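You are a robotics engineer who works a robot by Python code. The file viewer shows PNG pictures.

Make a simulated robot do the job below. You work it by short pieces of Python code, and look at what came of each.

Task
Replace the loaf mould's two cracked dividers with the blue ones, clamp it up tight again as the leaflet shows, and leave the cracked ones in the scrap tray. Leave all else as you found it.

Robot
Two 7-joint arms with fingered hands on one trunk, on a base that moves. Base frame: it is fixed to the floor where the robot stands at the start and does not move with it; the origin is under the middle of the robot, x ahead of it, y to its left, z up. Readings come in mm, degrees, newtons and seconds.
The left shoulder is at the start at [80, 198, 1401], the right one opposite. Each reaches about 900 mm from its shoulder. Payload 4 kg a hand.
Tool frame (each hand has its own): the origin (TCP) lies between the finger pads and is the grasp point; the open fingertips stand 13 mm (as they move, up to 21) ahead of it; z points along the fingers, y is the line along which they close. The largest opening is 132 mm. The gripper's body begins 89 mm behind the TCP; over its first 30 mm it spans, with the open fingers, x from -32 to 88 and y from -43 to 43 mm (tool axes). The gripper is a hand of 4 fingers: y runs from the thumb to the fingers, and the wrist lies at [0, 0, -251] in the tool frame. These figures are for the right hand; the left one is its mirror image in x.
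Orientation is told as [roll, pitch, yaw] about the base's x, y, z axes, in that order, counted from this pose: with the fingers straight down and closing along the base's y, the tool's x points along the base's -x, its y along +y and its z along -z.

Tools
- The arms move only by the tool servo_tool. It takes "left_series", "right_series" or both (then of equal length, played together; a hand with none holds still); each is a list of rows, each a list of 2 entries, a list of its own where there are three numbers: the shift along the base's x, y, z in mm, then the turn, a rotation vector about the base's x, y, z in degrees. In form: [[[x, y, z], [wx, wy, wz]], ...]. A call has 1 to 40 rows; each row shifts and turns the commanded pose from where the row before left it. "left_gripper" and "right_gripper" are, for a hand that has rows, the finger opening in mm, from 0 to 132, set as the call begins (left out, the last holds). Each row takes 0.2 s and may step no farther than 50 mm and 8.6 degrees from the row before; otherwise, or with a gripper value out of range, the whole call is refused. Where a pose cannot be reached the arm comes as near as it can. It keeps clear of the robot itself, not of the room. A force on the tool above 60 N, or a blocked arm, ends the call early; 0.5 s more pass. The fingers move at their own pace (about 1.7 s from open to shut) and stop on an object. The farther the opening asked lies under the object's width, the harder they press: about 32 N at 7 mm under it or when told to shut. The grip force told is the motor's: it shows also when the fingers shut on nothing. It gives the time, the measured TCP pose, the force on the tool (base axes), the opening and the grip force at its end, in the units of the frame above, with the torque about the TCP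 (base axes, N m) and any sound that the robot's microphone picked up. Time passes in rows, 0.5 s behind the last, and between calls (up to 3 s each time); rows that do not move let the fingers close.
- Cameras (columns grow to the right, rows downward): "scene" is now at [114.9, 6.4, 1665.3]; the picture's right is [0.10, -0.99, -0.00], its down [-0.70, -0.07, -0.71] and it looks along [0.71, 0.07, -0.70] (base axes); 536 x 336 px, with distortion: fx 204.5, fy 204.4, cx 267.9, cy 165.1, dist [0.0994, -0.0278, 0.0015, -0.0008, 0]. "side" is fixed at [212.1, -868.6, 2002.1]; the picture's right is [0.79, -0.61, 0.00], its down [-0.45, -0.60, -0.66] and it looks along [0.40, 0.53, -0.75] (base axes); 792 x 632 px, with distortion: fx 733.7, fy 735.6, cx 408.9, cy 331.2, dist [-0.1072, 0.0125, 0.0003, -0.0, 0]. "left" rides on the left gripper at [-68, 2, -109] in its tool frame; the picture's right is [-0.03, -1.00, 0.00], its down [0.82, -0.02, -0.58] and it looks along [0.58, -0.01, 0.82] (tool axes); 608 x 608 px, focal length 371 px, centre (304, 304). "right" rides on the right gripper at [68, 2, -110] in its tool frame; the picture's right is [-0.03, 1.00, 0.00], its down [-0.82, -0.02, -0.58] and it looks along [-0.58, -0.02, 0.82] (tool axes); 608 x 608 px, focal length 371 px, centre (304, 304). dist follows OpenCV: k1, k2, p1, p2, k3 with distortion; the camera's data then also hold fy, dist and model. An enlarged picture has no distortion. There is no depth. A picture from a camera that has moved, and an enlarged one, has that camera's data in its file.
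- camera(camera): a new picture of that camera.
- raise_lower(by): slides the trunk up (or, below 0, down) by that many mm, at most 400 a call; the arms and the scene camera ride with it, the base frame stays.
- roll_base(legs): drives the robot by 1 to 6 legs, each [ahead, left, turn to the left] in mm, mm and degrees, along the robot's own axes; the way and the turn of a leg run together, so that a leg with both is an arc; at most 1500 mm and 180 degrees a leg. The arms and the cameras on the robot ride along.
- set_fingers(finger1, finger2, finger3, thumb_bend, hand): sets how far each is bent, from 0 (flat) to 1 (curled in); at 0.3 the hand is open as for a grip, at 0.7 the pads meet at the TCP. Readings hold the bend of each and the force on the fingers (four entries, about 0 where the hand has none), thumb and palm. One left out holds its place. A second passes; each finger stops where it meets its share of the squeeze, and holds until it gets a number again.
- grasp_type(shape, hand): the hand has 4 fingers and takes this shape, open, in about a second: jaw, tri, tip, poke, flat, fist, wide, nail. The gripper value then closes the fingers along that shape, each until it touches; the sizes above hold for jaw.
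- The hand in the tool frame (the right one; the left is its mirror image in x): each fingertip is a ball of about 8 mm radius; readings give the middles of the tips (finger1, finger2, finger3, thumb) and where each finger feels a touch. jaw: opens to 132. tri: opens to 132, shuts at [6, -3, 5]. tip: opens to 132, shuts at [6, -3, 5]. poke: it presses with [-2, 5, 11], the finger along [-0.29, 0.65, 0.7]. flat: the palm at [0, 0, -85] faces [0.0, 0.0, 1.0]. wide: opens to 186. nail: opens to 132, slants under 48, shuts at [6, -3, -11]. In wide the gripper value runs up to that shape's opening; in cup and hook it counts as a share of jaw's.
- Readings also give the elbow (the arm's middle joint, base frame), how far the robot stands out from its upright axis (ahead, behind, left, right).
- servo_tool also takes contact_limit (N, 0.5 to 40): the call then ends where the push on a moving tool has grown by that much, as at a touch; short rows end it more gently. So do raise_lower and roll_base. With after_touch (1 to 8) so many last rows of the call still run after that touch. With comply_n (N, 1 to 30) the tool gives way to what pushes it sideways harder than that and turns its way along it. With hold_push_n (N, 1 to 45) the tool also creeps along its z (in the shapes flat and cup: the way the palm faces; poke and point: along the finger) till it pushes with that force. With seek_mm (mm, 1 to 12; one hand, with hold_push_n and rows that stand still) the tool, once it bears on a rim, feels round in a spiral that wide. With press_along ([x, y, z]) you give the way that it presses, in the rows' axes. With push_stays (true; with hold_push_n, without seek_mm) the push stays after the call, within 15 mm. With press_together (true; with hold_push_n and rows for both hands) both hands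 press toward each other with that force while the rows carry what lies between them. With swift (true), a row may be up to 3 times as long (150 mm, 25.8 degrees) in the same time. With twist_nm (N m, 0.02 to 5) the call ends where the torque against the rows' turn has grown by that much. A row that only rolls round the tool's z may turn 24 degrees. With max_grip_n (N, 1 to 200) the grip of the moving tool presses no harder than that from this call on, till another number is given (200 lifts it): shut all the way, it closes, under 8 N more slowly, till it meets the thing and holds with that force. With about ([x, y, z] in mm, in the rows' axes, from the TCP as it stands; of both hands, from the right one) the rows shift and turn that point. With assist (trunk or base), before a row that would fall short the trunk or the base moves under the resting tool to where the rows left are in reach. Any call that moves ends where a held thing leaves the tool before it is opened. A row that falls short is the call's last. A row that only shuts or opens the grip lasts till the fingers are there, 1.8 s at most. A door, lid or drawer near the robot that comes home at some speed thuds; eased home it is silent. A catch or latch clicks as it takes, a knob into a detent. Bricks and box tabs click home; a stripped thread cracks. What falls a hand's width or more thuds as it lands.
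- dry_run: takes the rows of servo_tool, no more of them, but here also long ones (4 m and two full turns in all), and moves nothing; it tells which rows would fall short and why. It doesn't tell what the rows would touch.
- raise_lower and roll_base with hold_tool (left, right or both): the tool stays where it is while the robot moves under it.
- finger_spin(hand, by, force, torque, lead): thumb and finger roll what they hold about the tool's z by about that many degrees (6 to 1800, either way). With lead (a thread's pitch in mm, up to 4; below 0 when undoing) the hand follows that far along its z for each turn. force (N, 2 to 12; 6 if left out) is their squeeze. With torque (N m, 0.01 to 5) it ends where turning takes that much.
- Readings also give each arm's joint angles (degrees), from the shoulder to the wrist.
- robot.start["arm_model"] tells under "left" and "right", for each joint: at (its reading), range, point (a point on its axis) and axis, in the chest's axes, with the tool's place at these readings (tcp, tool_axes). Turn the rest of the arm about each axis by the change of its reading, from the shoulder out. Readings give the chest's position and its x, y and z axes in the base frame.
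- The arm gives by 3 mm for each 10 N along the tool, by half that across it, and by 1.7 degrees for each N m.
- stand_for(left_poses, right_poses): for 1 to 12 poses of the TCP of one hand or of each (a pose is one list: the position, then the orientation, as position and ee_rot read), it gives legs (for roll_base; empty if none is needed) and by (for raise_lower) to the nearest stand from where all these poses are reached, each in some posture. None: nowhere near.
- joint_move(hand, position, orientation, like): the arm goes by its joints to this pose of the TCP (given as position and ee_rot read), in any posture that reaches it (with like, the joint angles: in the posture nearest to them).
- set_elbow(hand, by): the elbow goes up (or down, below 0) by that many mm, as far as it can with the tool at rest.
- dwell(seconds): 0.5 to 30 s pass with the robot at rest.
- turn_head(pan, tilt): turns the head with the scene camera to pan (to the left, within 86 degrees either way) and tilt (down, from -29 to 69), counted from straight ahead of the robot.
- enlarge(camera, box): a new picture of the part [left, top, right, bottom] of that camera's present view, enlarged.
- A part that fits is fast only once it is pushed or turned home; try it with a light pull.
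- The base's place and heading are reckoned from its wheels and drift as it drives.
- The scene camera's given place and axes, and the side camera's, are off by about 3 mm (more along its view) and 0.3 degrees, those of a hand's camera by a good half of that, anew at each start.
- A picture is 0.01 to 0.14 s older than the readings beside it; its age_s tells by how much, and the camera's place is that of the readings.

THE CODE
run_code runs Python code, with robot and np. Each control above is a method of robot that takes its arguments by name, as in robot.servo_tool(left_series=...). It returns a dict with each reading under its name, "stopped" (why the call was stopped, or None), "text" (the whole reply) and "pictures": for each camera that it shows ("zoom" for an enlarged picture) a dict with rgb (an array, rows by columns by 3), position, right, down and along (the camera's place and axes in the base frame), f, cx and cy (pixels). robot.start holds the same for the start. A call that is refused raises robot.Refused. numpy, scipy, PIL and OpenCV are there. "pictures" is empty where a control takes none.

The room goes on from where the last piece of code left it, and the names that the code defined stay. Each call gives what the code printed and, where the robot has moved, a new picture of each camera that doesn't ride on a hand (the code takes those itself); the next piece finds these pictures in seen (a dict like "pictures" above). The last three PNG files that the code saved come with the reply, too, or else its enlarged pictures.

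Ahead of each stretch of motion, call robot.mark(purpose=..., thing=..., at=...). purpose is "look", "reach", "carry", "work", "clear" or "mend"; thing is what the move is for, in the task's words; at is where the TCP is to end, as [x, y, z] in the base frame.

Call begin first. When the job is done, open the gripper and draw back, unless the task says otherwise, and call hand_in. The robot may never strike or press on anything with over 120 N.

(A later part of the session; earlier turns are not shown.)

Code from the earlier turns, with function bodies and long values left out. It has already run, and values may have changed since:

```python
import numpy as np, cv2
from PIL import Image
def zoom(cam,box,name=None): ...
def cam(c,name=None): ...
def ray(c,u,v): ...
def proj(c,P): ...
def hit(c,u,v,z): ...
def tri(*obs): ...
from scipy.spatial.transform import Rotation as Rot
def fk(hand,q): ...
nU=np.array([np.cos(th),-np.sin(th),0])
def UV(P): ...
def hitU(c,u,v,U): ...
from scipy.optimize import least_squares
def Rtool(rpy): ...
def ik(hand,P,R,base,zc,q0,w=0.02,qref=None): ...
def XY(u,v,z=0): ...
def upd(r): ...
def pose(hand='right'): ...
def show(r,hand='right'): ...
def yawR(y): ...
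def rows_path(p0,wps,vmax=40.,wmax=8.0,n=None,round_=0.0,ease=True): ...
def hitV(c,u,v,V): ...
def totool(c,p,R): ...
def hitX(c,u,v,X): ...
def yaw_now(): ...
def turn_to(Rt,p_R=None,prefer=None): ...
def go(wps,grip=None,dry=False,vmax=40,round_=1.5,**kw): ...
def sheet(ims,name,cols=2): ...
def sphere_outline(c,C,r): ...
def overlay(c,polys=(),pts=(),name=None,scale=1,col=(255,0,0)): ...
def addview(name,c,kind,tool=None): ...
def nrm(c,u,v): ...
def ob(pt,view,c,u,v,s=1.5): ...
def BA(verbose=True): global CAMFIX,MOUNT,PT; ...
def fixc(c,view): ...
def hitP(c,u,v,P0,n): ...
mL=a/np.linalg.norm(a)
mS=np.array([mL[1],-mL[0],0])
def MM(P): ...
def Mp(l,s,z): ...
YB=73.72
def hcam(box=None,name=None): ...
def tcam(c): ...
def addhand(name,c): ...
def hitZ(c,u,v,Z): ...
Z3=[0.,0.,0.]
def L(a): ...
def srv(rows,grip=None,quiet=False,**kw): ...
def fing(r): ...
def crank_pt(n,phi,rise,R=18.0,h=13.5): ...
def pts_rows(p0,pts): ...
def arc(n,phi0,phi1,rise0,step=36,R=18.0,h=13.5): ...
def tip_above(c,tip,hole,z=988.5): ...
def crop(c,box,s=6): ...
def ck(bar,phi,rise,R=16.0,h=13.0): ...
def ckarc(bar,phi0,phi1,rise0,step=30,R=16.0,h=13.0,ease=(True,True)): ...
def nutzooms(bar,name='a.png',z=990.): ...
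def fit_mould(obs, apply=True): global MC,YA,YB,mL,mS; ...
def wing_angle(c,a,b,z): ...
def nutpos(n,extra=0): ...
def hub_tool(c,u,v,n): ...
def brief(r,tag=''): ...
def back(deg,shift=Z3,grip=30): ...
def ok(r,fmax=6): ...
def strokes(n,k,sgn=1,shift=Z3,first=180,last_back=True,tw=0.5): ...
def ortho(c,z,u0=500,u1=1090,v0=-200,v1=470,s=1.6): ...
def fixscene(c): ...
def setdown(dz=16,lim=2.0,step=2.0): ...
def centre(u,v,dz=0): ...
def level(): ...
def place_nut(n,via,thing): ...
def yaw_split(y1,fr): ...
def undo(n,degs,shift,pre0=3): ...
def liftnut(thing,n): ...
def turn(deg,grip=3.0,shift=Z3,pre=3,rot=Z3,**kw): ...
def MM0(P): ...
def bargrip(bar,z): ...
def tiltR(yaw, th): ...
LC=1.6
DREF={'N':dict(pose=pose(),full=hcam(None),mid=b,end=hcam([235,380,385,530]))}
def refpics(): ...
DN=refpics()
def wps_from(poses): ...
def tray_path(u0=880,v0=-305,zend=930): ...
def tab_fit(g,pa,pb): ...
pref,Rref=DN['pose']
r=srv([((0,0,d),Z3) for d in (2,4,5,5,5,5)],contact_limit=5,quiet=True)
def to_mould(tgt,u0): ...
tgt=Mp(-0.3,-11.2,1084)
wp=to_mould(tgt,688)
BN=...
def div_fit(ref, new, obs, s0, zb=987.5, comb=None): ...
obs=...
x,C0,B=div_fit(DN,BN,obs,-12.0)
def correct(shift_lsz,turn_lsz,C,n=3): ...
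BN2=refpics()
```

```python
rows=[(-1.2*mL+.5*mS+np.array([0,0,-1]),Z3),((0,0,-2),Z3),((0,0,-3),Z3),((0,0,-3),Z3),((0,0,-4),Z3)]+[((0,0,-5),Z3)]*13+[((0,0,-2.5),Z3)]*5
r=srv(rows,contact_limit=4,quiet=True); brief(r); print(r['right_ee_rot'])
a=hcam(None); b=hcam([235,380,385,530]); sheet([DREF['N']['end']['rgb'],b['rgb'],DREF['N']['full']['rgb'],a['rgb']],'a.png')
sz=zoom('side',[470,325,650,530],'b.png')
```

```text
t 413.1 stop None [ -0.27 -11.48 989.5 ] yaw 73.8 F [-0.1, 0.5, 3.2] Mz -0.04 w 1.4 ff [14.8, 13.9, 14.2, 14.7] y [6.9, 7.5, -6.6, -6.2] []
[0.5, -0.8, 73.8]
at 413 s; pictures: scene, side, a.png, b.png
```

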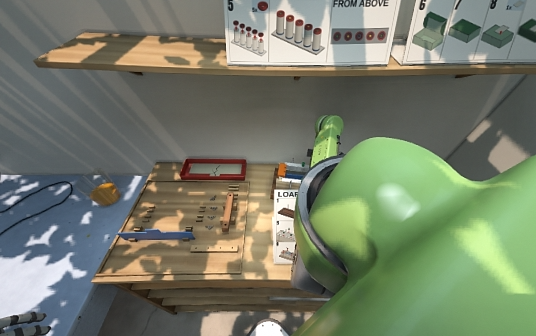

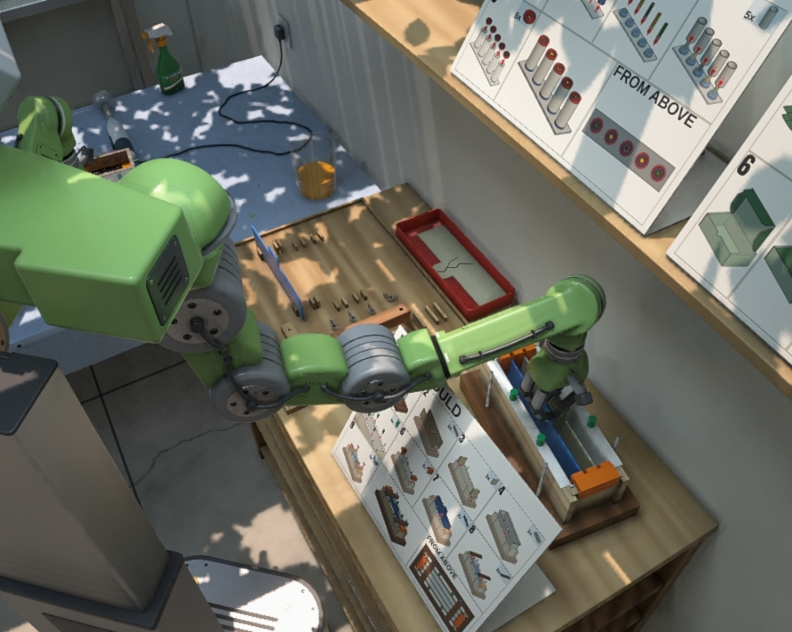

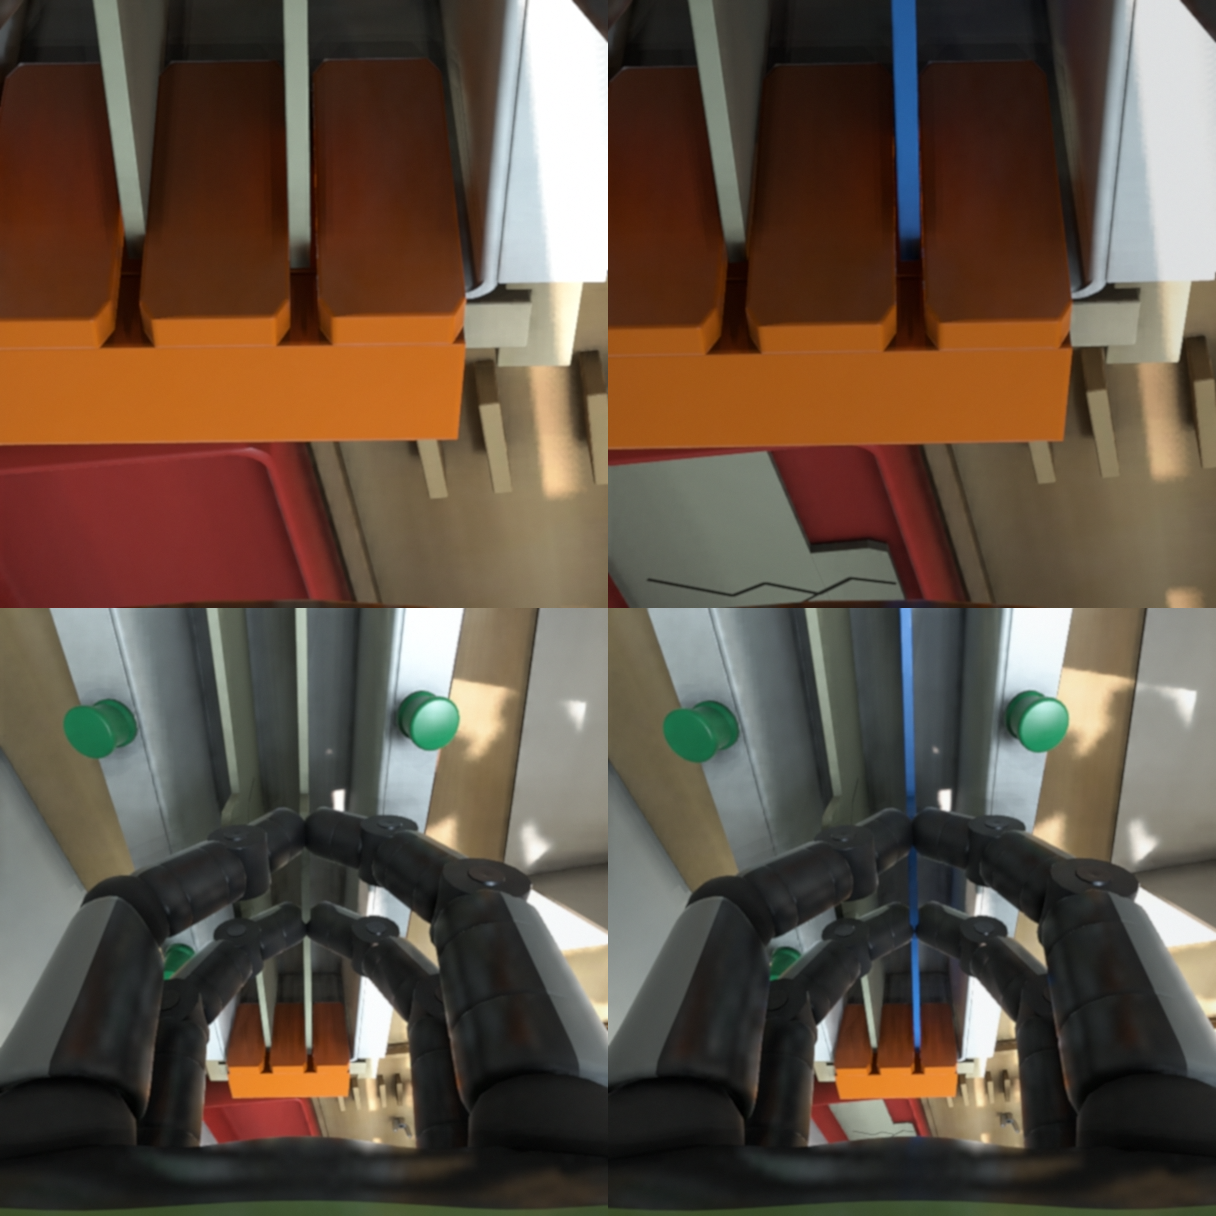

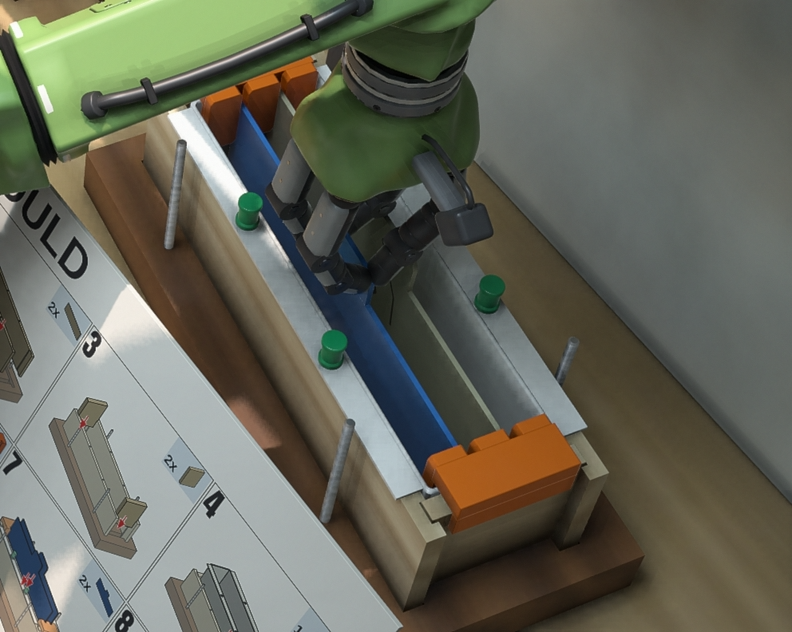

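```python
robot.mark(purpose='clear',thing='first blue divider',at=L(Mp(0,-12.5,1007)))
r=srv([(np.array([0,0,1.0]),Z3),(-1.2*mS+[0,0,.5],Z3),(Z3,Z3),((0,0,5),Z3),((0,0,8),Z3)],grip=8,quiet=True); brief(r)
robot.mark(purpose='reach',thing='far cracked divider',at=L(Mp(0.3,15.8,992)))
wp=[(Mp(0.3,2,1010),turn_to(yawR(YB))*.7),(Mp(0.3,15.8,1006),turn_to(yawR(YB))*.3)]
go(wp,vmax=10,round_=.6); print(MM(pose()[0]))
R12=hcam(None,'a.png'); g=hcam([205,150,405,350],'b.png'); gL=hcam([235,380,385,530],'c.png')
```

```text
t 414.6 stop None [  -1.07  -12.81 1001.6 ] yaw 73.8 F [-0.4, 0.6, 0.1] Mz 0.0 w 8.9 ff [0.1, 0.0, 0.1, 0.0] y [10.9, 11.2, -11.3, -9.5] []
t 416.3 stop: None | p [862.5, -445.0, 1007.3] rot [0.2, -0.5, 74.3] F [0.7, -0.6, -0.1] M [-0.01, 0.0, 0.02] w 8.2 g 0.0
   q [61.4, 18.8, 45.2, 39.6, 133.1, 130.7, -52.5] elbow [575.6, -336.7, 1222.7] chest [182.0, -160.7, 1424.1]
[   0.22   15.23 1007.3 ]
at 416 s; pictures: scene, side, a.png, b.png, c.png
```

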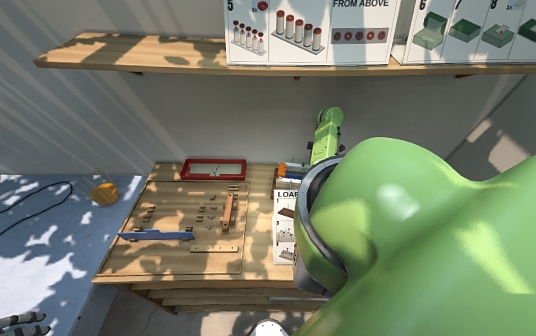

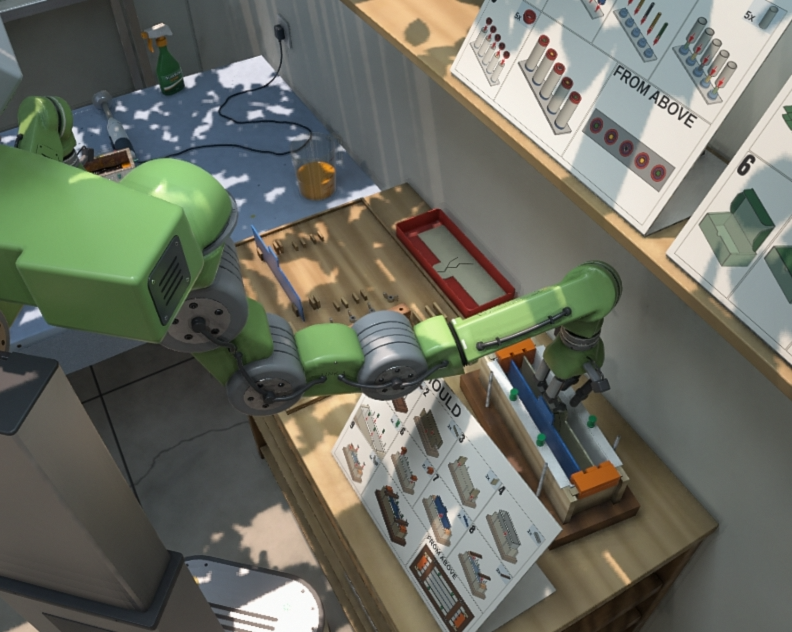

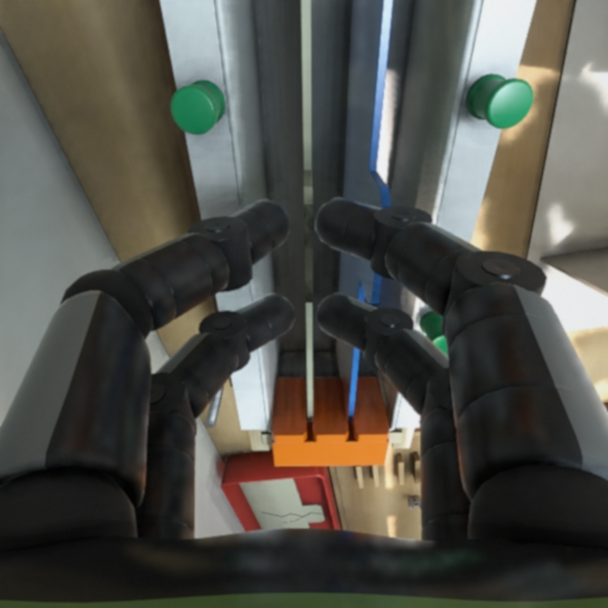

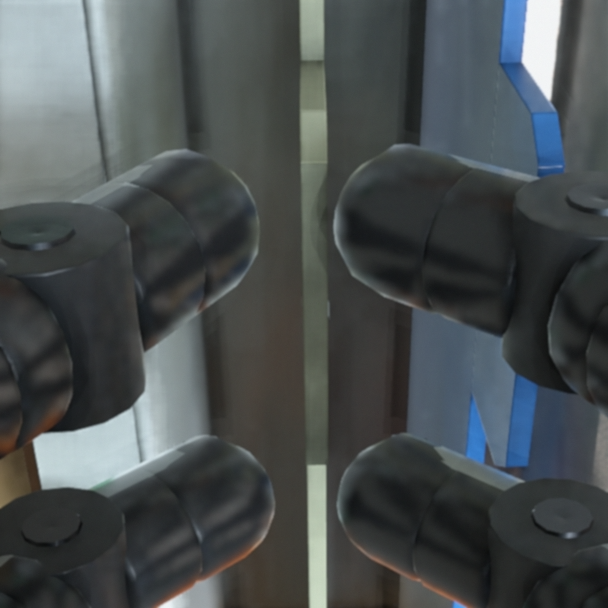

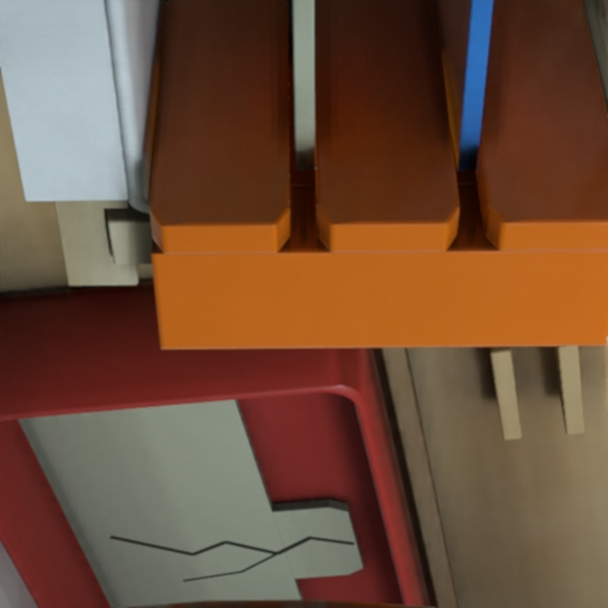

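```python
a,b=tab_fit(g,(314,162),(317,464)); print(a,b)
R=pose()[1]
d=R@np.array([a[0]-20.4,(a[1]+b[1])/2-1.6,a[2]-0.5])
r=srv([(d*[.7,.7,.1],level()+[0,0,-.3]),(d*[.3,.3,.3],Z3),(d*[0,0,.3],Z3),(d*[0,0,.3],Z3)],contact_limit=3,quiet=True); brief(r)
r=srv([(Z3,Z3),(R@np.array([0,1.4,0]),Z3),(Z3,Z3),(Z3,Z3)],grip=0,max_grip_n=16,quiet=True); brief(r); print(r['right_mean force'])
DREF['F']=dict(pose=pose(),full=hcam(None),mid=hcam([205,150,405,350]),end=hcam([235,380,385,530]))
if min(r['right_finger forces'][i] for i in (0,1,2,4))>8:
    robot.mark(purpose='carry',thing='far cracked divider',at=L(XY(978,158,922)))
    r=srv([((0,0,d),Z3) for d in (2,3,5,5,5)],contact_limit=6,quiet=True); brief(r)
    m=hcam([205,150,405,350])
    if r['stopped'] is None:
        dz=1082-pose()[0][2]
        r=srv([((0,0,dz*f),Z3) for f in (.08,.15,.18,.18,.18,.15,.08)],quiet=True); brief(r)
        DF=refpics()
        sheet([DREF['F']['mid']['rgb'],m['rgb'],DF['end']['rgb']],'a.png',3); sheet([DF['sR']['rgb'],DF['sL']['rgb']],'b.png'); sheet([crop(DF['hL'],(180,60,400,280),3)],'c.png',1)
```

```text
[21.34  1.84 14.53] [-19.74   1.46  14.53]
 t 417.5 stop None [  1.64  15.44 993.3 ] yaw 73.7 F [0.9, -0.5, 0.3] Mz 0.0 w 8.2 ff [0.0, 0.0, 0.1, 0.0] y [11.8, 11.2, -12.0, -12.1] []
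 t 418.7 stop None [  0.28  13.96 992.5 ] yaw 73.6 F [0.7, 0.0, -0.1] Mz -0.03 w 0.0 ff [14.7, 13.4, 14.2, 14.2] y [7.4, 7.3, -6.4, -5.9] []
[-0.21, 0.08, 0.32]
 t 420.1 stop None [   0.26   14.28 1014.5 ] yaw 73.7 F [0.2, 0.6, -0.5] Mz 0.0 w 0.0 ff [14.7, 13.8, 14.0, 14.6] y [7.4, 7.3, -6.4, -5.9] []
 t 422.0 stop None [  -0.09   14.49 1081.1 ] yaw 73.7 F [0.4, -0.7, -0.5] Mz 0.02 w 0.0 ff [14.4, 14.9, 14.9, 14.5] y [7.4, 7.0, -6.4, -5.9] []
at 422 s; pictures: scene, side, a.png, b.png, c.png
```

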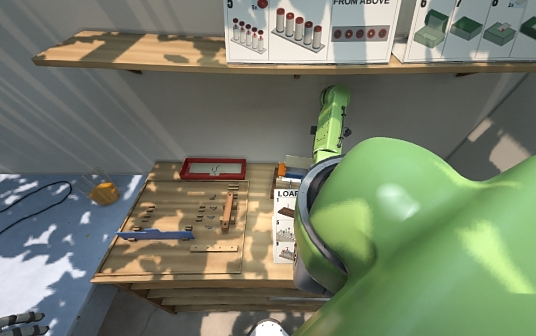

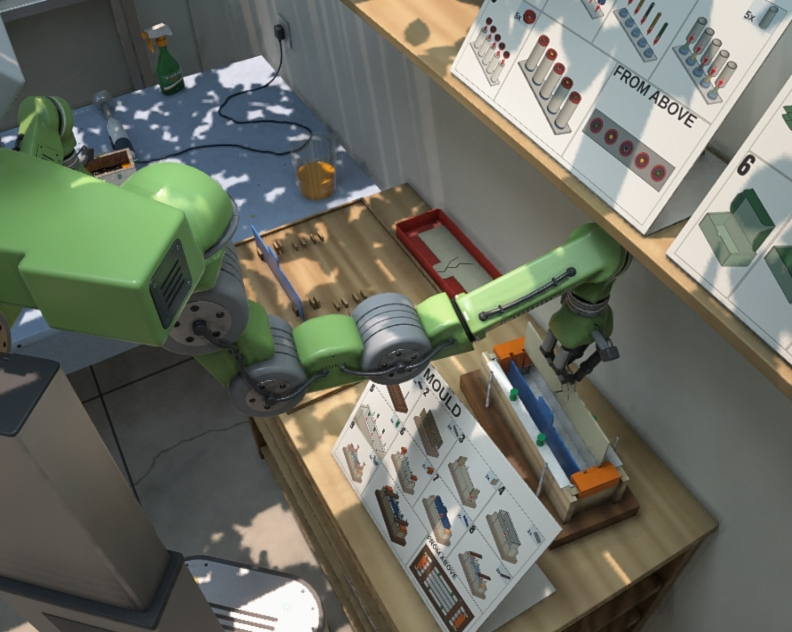

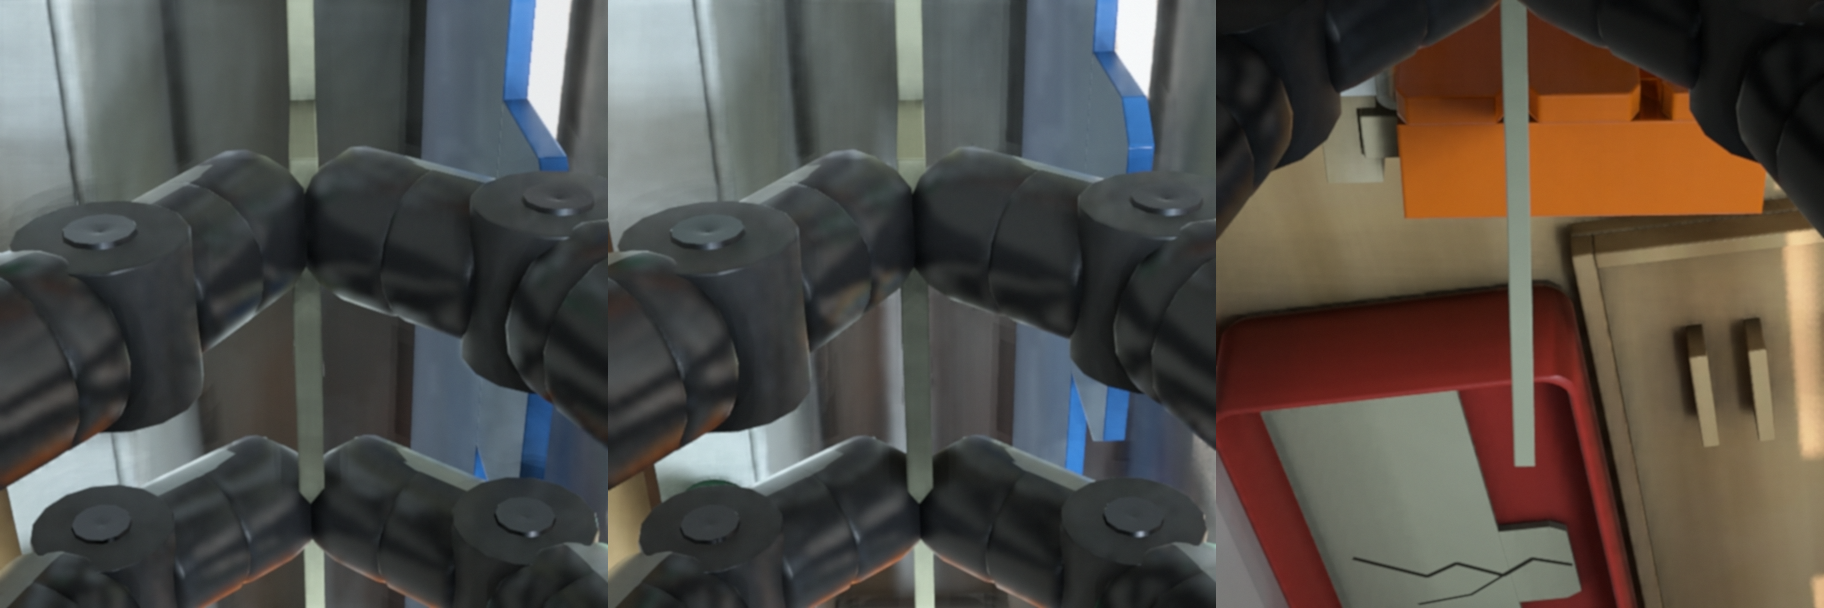

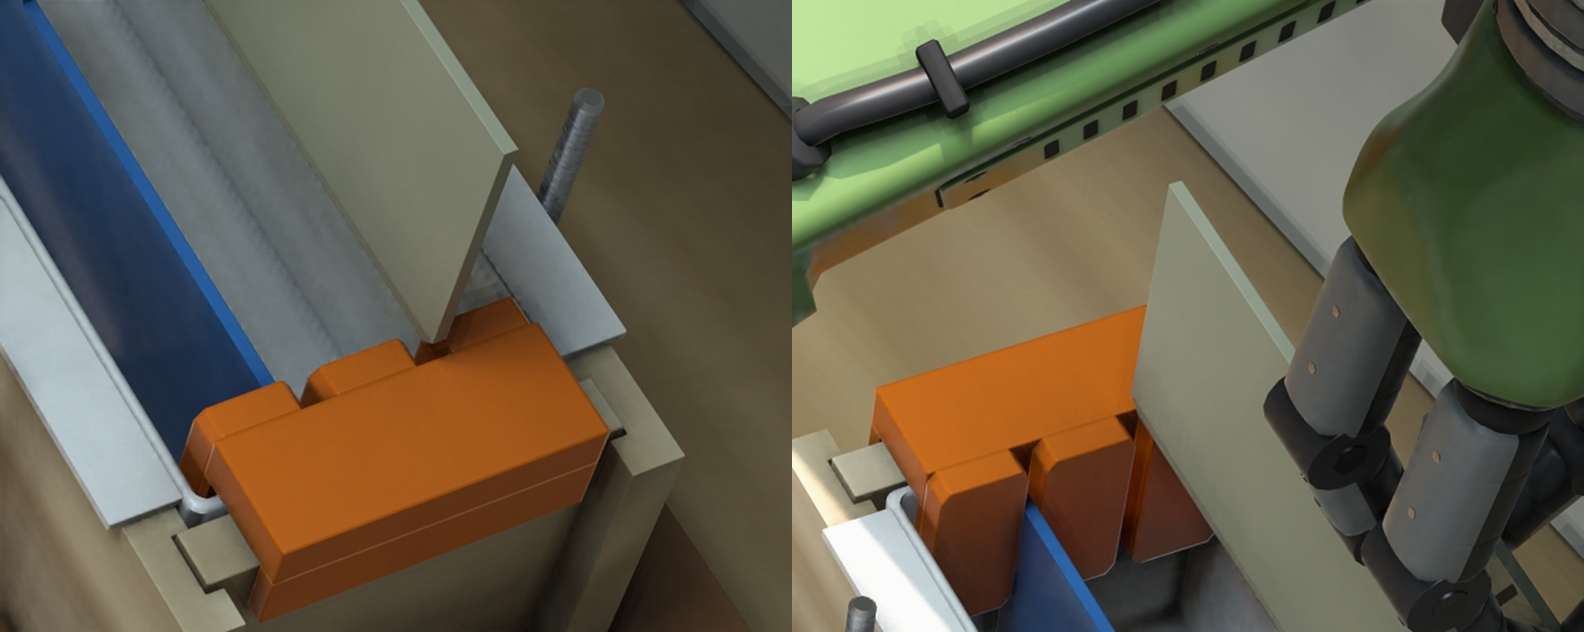

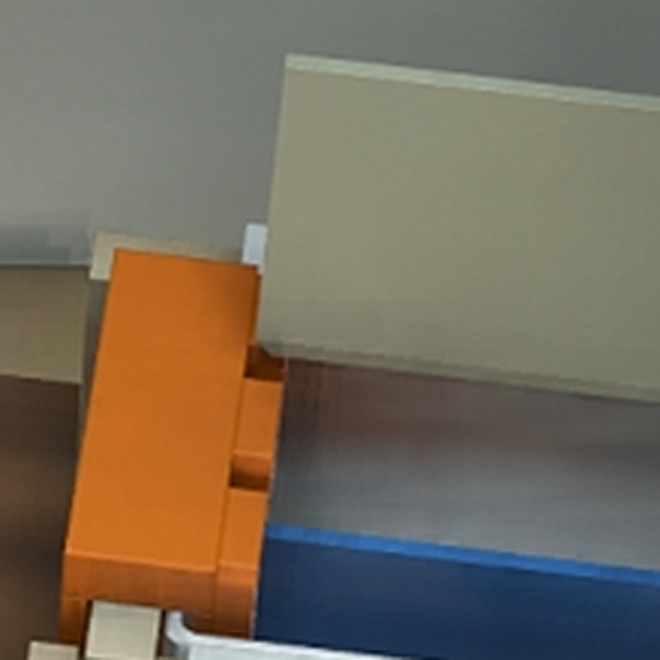

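```python
p,R=pose(); print(UV(p),MM(p),yaw_now())
wp=tray_path(u0=UV(p)[0]-6,v0=UV(p)[1]+3,zend=930)
rows=rows_path(p,wp,vmax=32,round_=.8)
q=p.copy()
for a,b in rows:
    q=q+np.array(a); print(UV(q),np.round(b,1))
go(wp,dry=True,vmax=32,round_=.8)
```

```text
[ 913.   -327.22 1081.1 ] [  -0.09   14.49 1081.1 ] 73.7
[ 909.38 -324.98 1090.27] [ 0.  -0.1  0.8]
[ 902.46 -308.24 1095.7 ] [-0.  -0.5  0.8]
[ 892.92 -279.1  1097.31] [-0.1 -0.8  0.6]
[ 883.45 -248.75 1097.52] [-0.1 -0.8  0.6]
[ 873.98 -218.41 1097.73] [-0.1 -0.8  0.6]
[ 865.76 -187.92 1097.63] [-0.1 -0.8  0.6]
[ 863.25 -156.75 1096.09] [-0.4 -1.9  0.8]
[ 864.74 -125.12 1093.54] [-0.5 -2.3  0.9]
[ 866.33  -93.47 1090.97] [-0.5 -2.3  0.9]
[ 867.91  -61.83 1088.4 ] [-0.5 -2.3  0.9]
[ 870.33  -30.64 1084.81] [-0.5 -2.3  0.9]
[ 877.27   -1.88 1075.75] [-0.5 -3.6  0.3]
[ 887.69   25.02 1062.49] [-0.6 -4.2 -0. ]
[ 898.22   51.84 1049.08] [-0.6 -4.2 -0. ]
[ 908.76   78.67 1035.67] [-0.6 -4.2  0. ]
[ 919.58  105.06 1021.96] [-0.6 -4.2  0. ]
[ 933.76  126.21 1004.74] [-0.6 -4.5 -0. ]
[951.5  141.79 983.79] [-0.6 -4.8  0. ]
[966.39 153.72 960.19] [-0.6 -4.8  0. ]
[972.02 157.67 940.44] [-0.  -0.1 -0. ]
[973. 158. 930.] [0. 0. 0.]
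every row is in reach
at 422 s; pictures: scene, side
```

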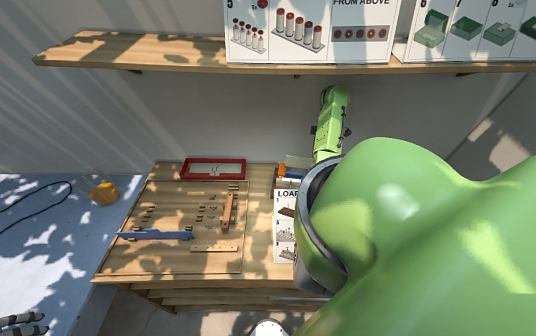

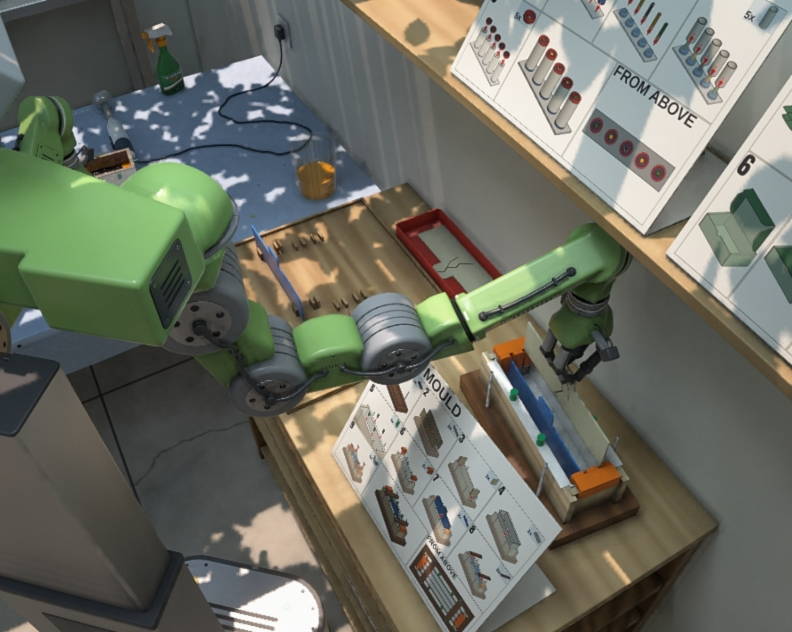

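```python
robot.mark(purpose='carry',thing='far cracked divider',at=L(XY(978,159,919)))
wp=tray_path(u0=898,v0=-318,zend=934)
r=go(wp,vmax=32,round_=.8); print(UV(pose()[0]))
a=zoom('side',[380,170,560,330]); b=hcam(None)
Image.fromarray(a['rgb']).save('a.png'); Image.fromarray(b['rgb']).save('b.png')
```

```text
t 427.2 stop: None | p [986.1, 28.4, 932.7] rot [-50.2, 0.1, 82.4] F [-0.3, 0.2, -1.2] M [0.0, 0.02, 0.02] w 0.0 g 16.5
   q [4.1, 32.2, 10.0, 40.0, 120.3, 59.1, 47.3] elbow [550.0, -122.2, 1174.1] chest [183.5, -158.9, 1415.6]
[973.68 158.57 932.7 ]
at 427 s; pictures: scene, side, a.png, b.png
```

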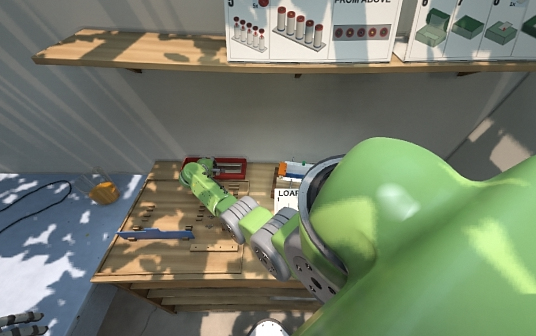

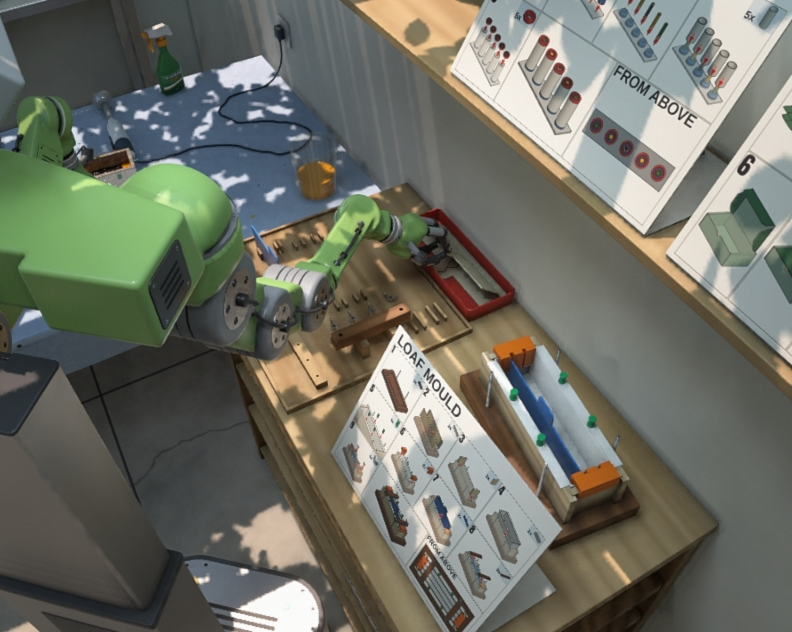

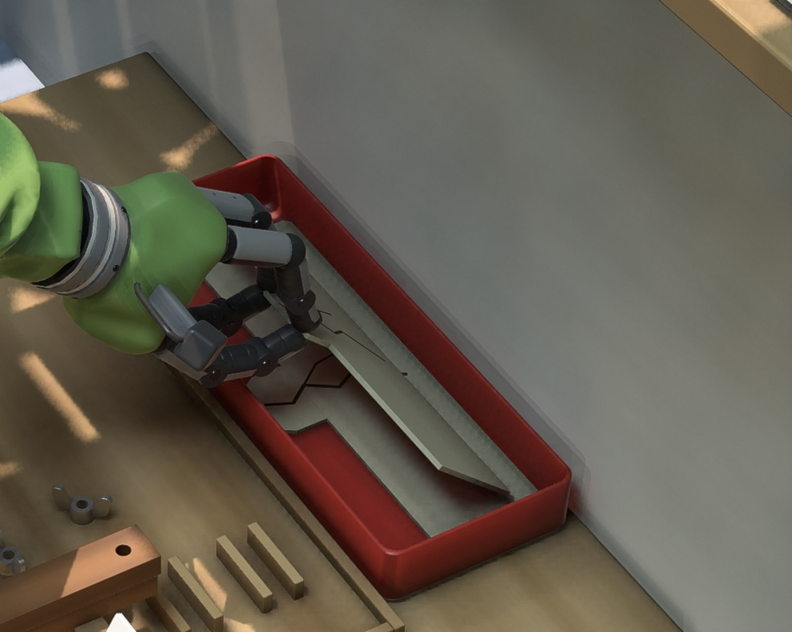

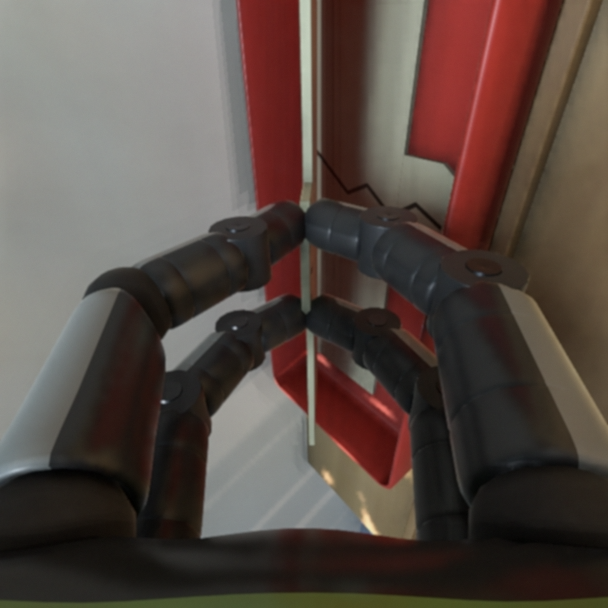

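```python
r=srv([(0.8*nU+np.array([0,0,-2.4]),Z3)]*6,contact_limit=2.5); print(UV(pose()[0]))
a=zoom('side',[380,170,560,330]); b=hcam(None)
Image.fromarray(a['rgb']).save('a.png'); Image.fromarray(b['rgb']).save('b.png')
```

```text
t 429.1 stop: None | p [991.3, 28.1, 917.9] rot [-50.4, 0.2, 82.5] F [-0.7, -0.3, 0.9] M [-0.06, -0.03, 0.02] w 0.0 g 16.0
   q [4.4, 35.7, 6.3, 36.3, 119.0, 55.5, 51.7] elbow [559.8, -121.4, 1175.3] chest [183.2, -158.8, 1415.6]
[978.88 158.96 917.9 ]
at 429 s; pictures: scene, side, a.png, b.png
```

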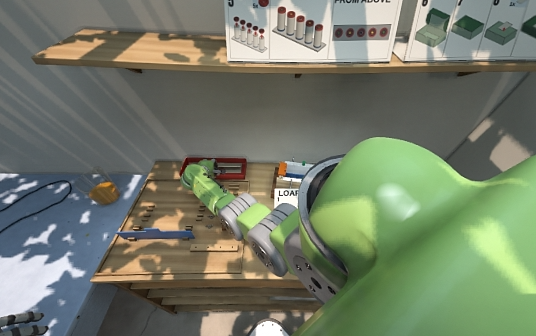

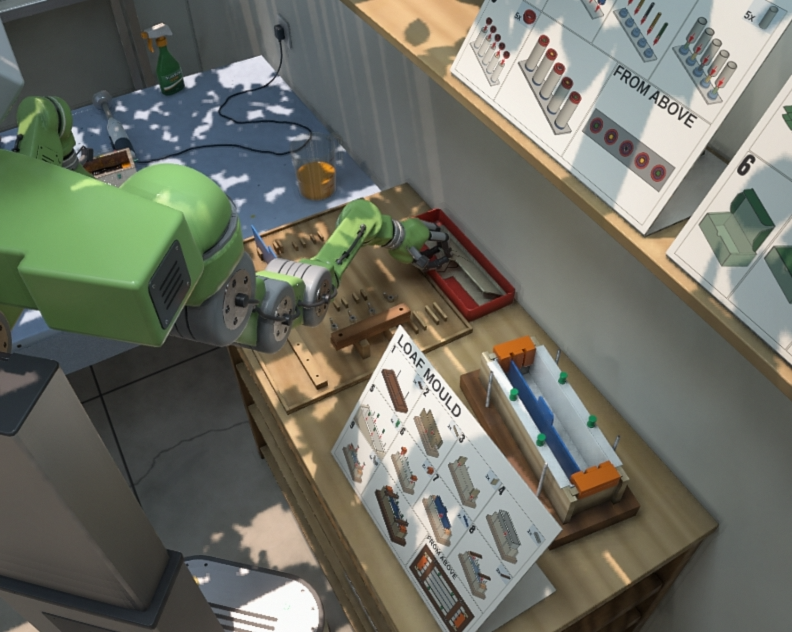

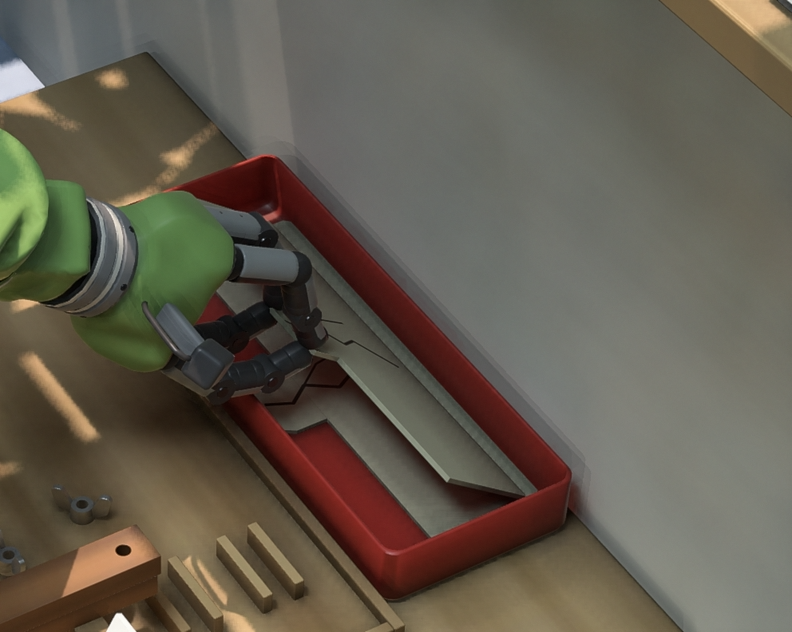

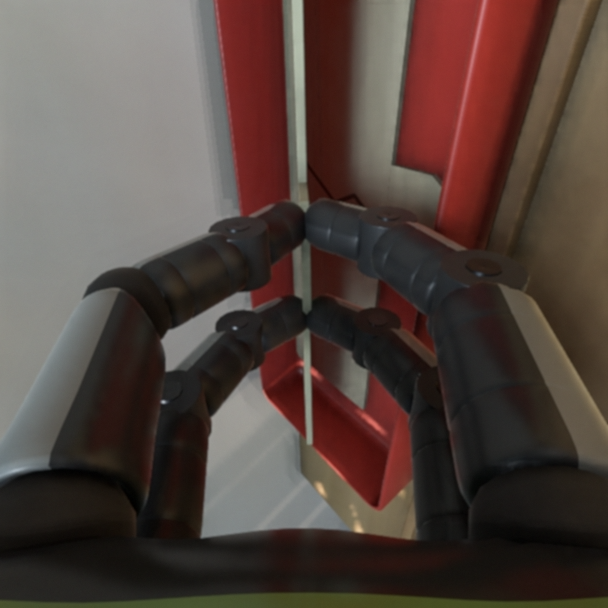

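```python
p,R=pose(); robot.mark(purpose='clear',thing='far cracked divider',at=L(p-40*R[:,2]))
r=srv([(-d*R[:,2],Z3) for d in (0,0,3,6,12,19)],grip=14); print(UV(pose()[0])); brief(r)
a=zoom('side',[380,170,560,330]); b=hcam(None)
Image.fromarray(a['rgb']).save('a.png'); Image.fromarray(b['rgb']).save('b.png')
```

```text
t 431.7 stop: None | p [959.4, 31.9, 944.6] rot [-50.2, 0.1, 82.5] F [0.2, -0.4, -1.0] M [-0.01, -0.05, 0.0] w 13.9 g 0.0
   q [2.1, 24.0, 15.9, 47.9, 120.2, 65.6, 42.4] elbow [528.2, -131.3, 1156.5] chest [183.3, -158.8, 1415.6]
[946.75 158.51 944.6 ]
 t 431.7 stop None [485.34 -23.31 944.6 ] yaw 82.5 F [0.2, -0.4, -1.0] Mz 0.0 w 13.9 ff [0.1, 0.0, 0.0, 0.1] y [14.6, 15.7, -15.3, -15.1] []
at 432 s; pictures: scene, side, a.png, b.png
```

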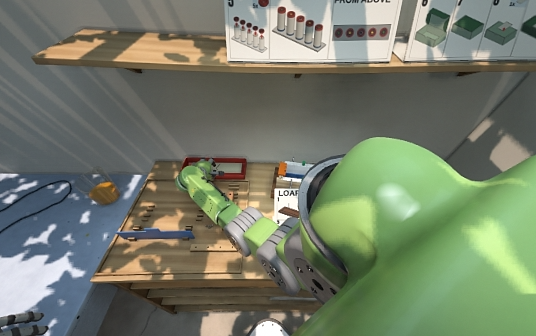

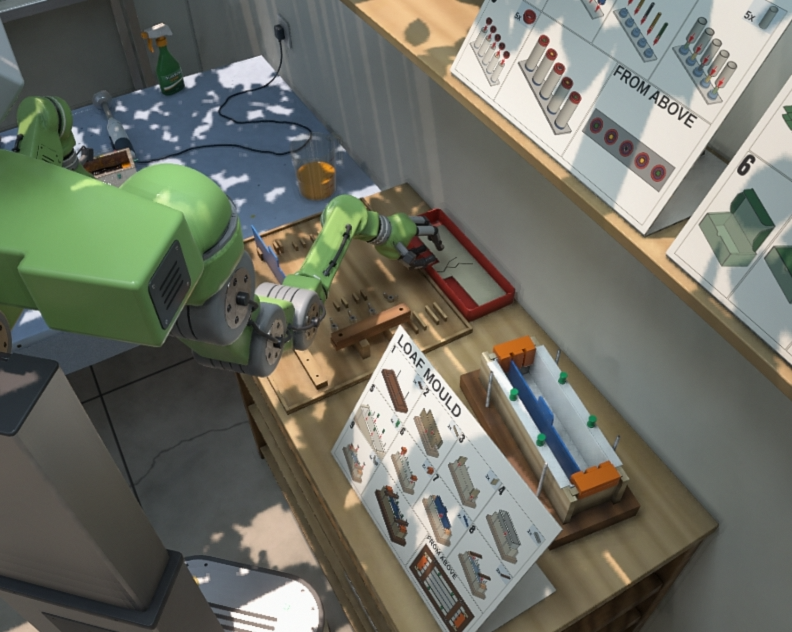

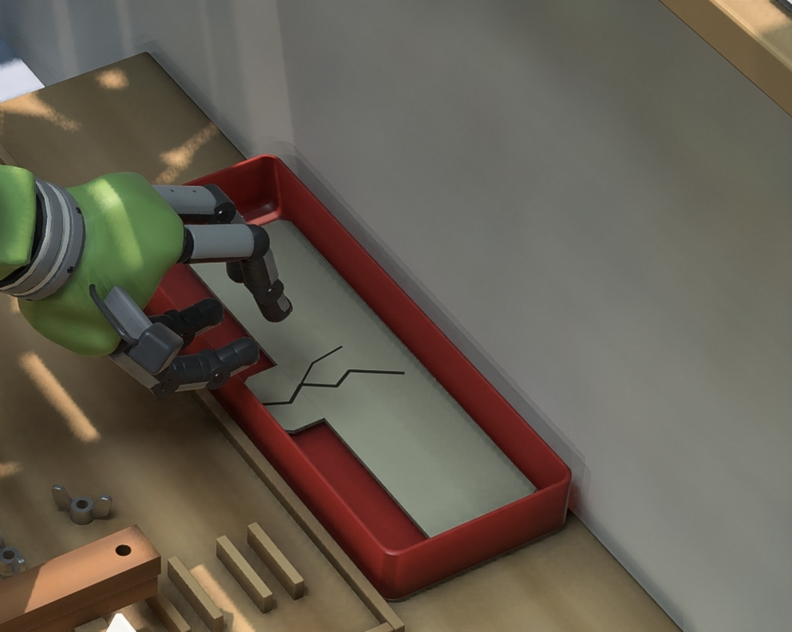

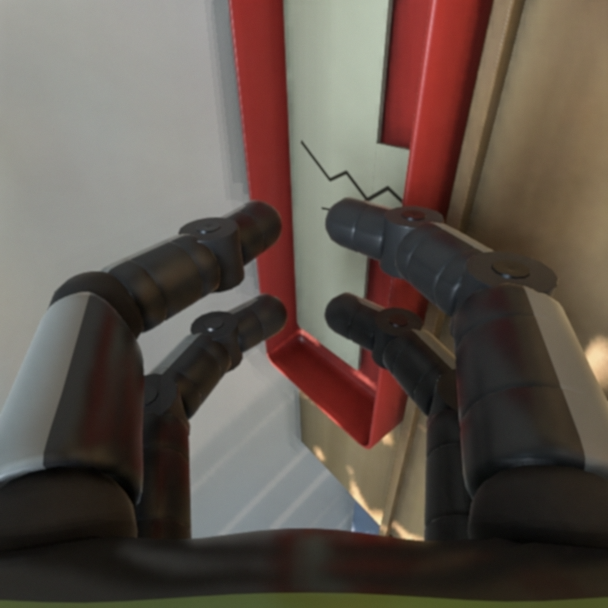

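```python
wp=wps_from([(XY(860,215,1000),tiltR(82.4,28)),(XY(680,295,1005),tiltR(82.4,3)),(XY(648,307,985),yawR(82.4)),(XY(648,307,970),yawR(82.4))])
go(wp,dry=True,vmax=40,round_=.8)
s=zoom('side',[230,205,350,325]); S=fixc(s,'S')
im=np.ascontiguousarray(s['rgb']).copy()
for dv in(-20,20):
    u,v=proj(S,XY(648,307+dv,955)); cv2.circle(im,(int(u),int(v)),4,(255,0,0),1)
Image.fromarray(im).save('a.png')
c=zoom('scene',[105,200,205,265]); C=fixscene(c); im=np.ascontiguousarray(c['rgb']).copy()
for dv in(-20,20):
    u,v=proj(C,XY(648,307+dv,955)); cv2.circle(im,(int(u),int(v)),4,(255,0,0),1)
Image.fromarray(im).save('b.png')
```

```text
every row is in reach
at 432 s; pictures: scene, side, a.png, b.png
```

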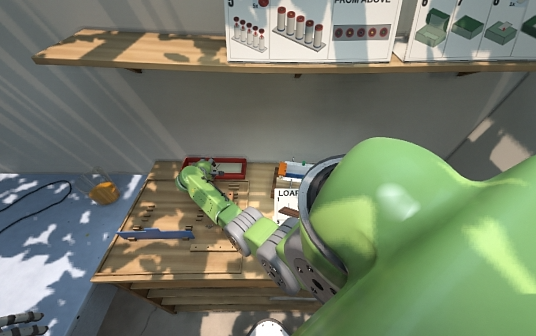

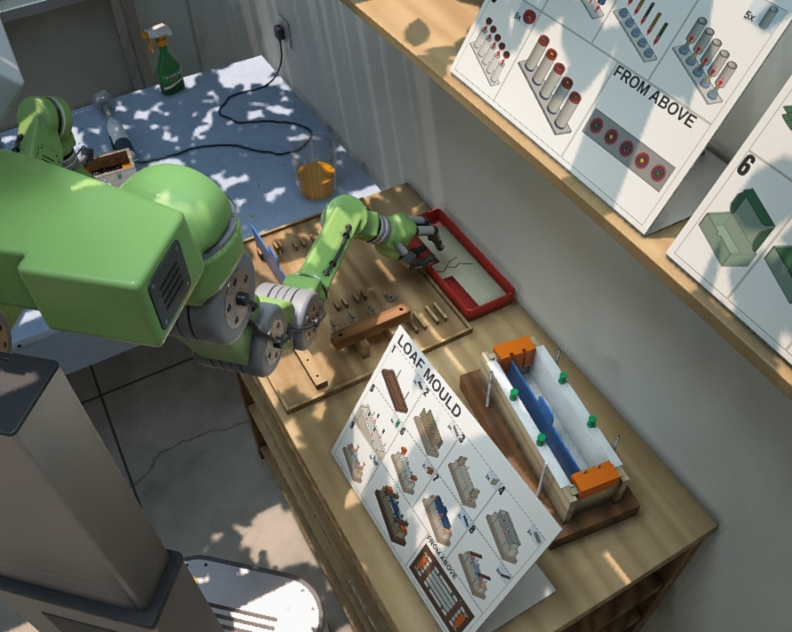

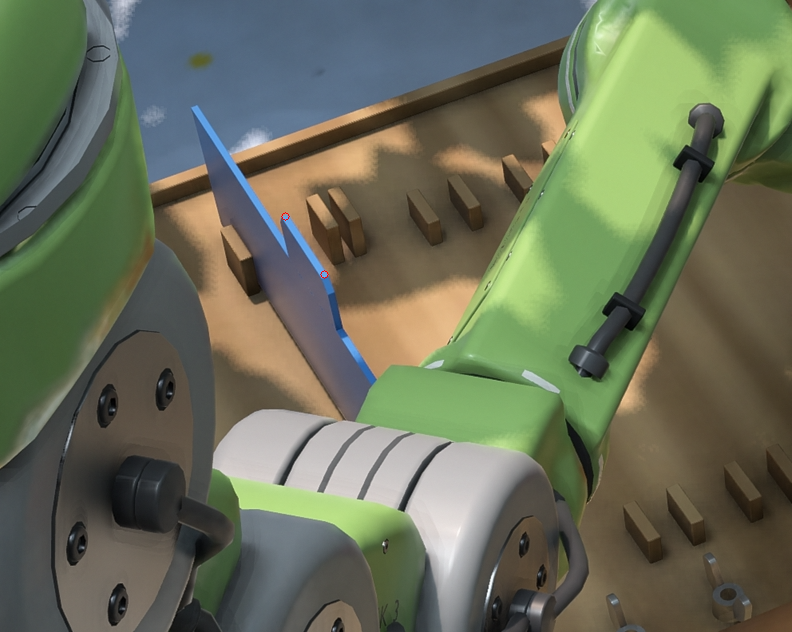

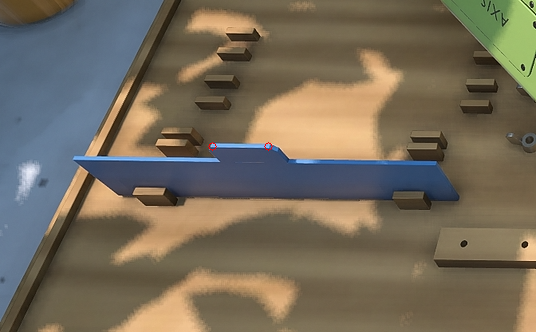

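```python
robot.mark(purpose='reach',thing='second blue divider',at=L(XY(648,307,955)))
r=go(wp,grip=14,vmax=40,round_=.8); print(UV(pose()[0]))
g=hcam([205,150,405,350],'a.png'); Image.fromarray(hcam(None)['rgb']).save('b.png')
```

```text
t 435.2 stop: None | p [684.9, 217.6, 969.8] rot [-0.2, 0.2, 82.4] F [-0.6, 0.1, 0.4] M [0.04, -0.01, 0.0] w 13.9 g 0.1
   q [-16.2, 36.3, 22.6, 38.9, 138.4, 120.7, 22.9] elbow [510.8, -41.5, 1216.4] chest [182.2, -158.1, 1408.1]
[650.1  306.27 969.8 ]
at 435 s; pictures: scene, side, a.png, b.png
```

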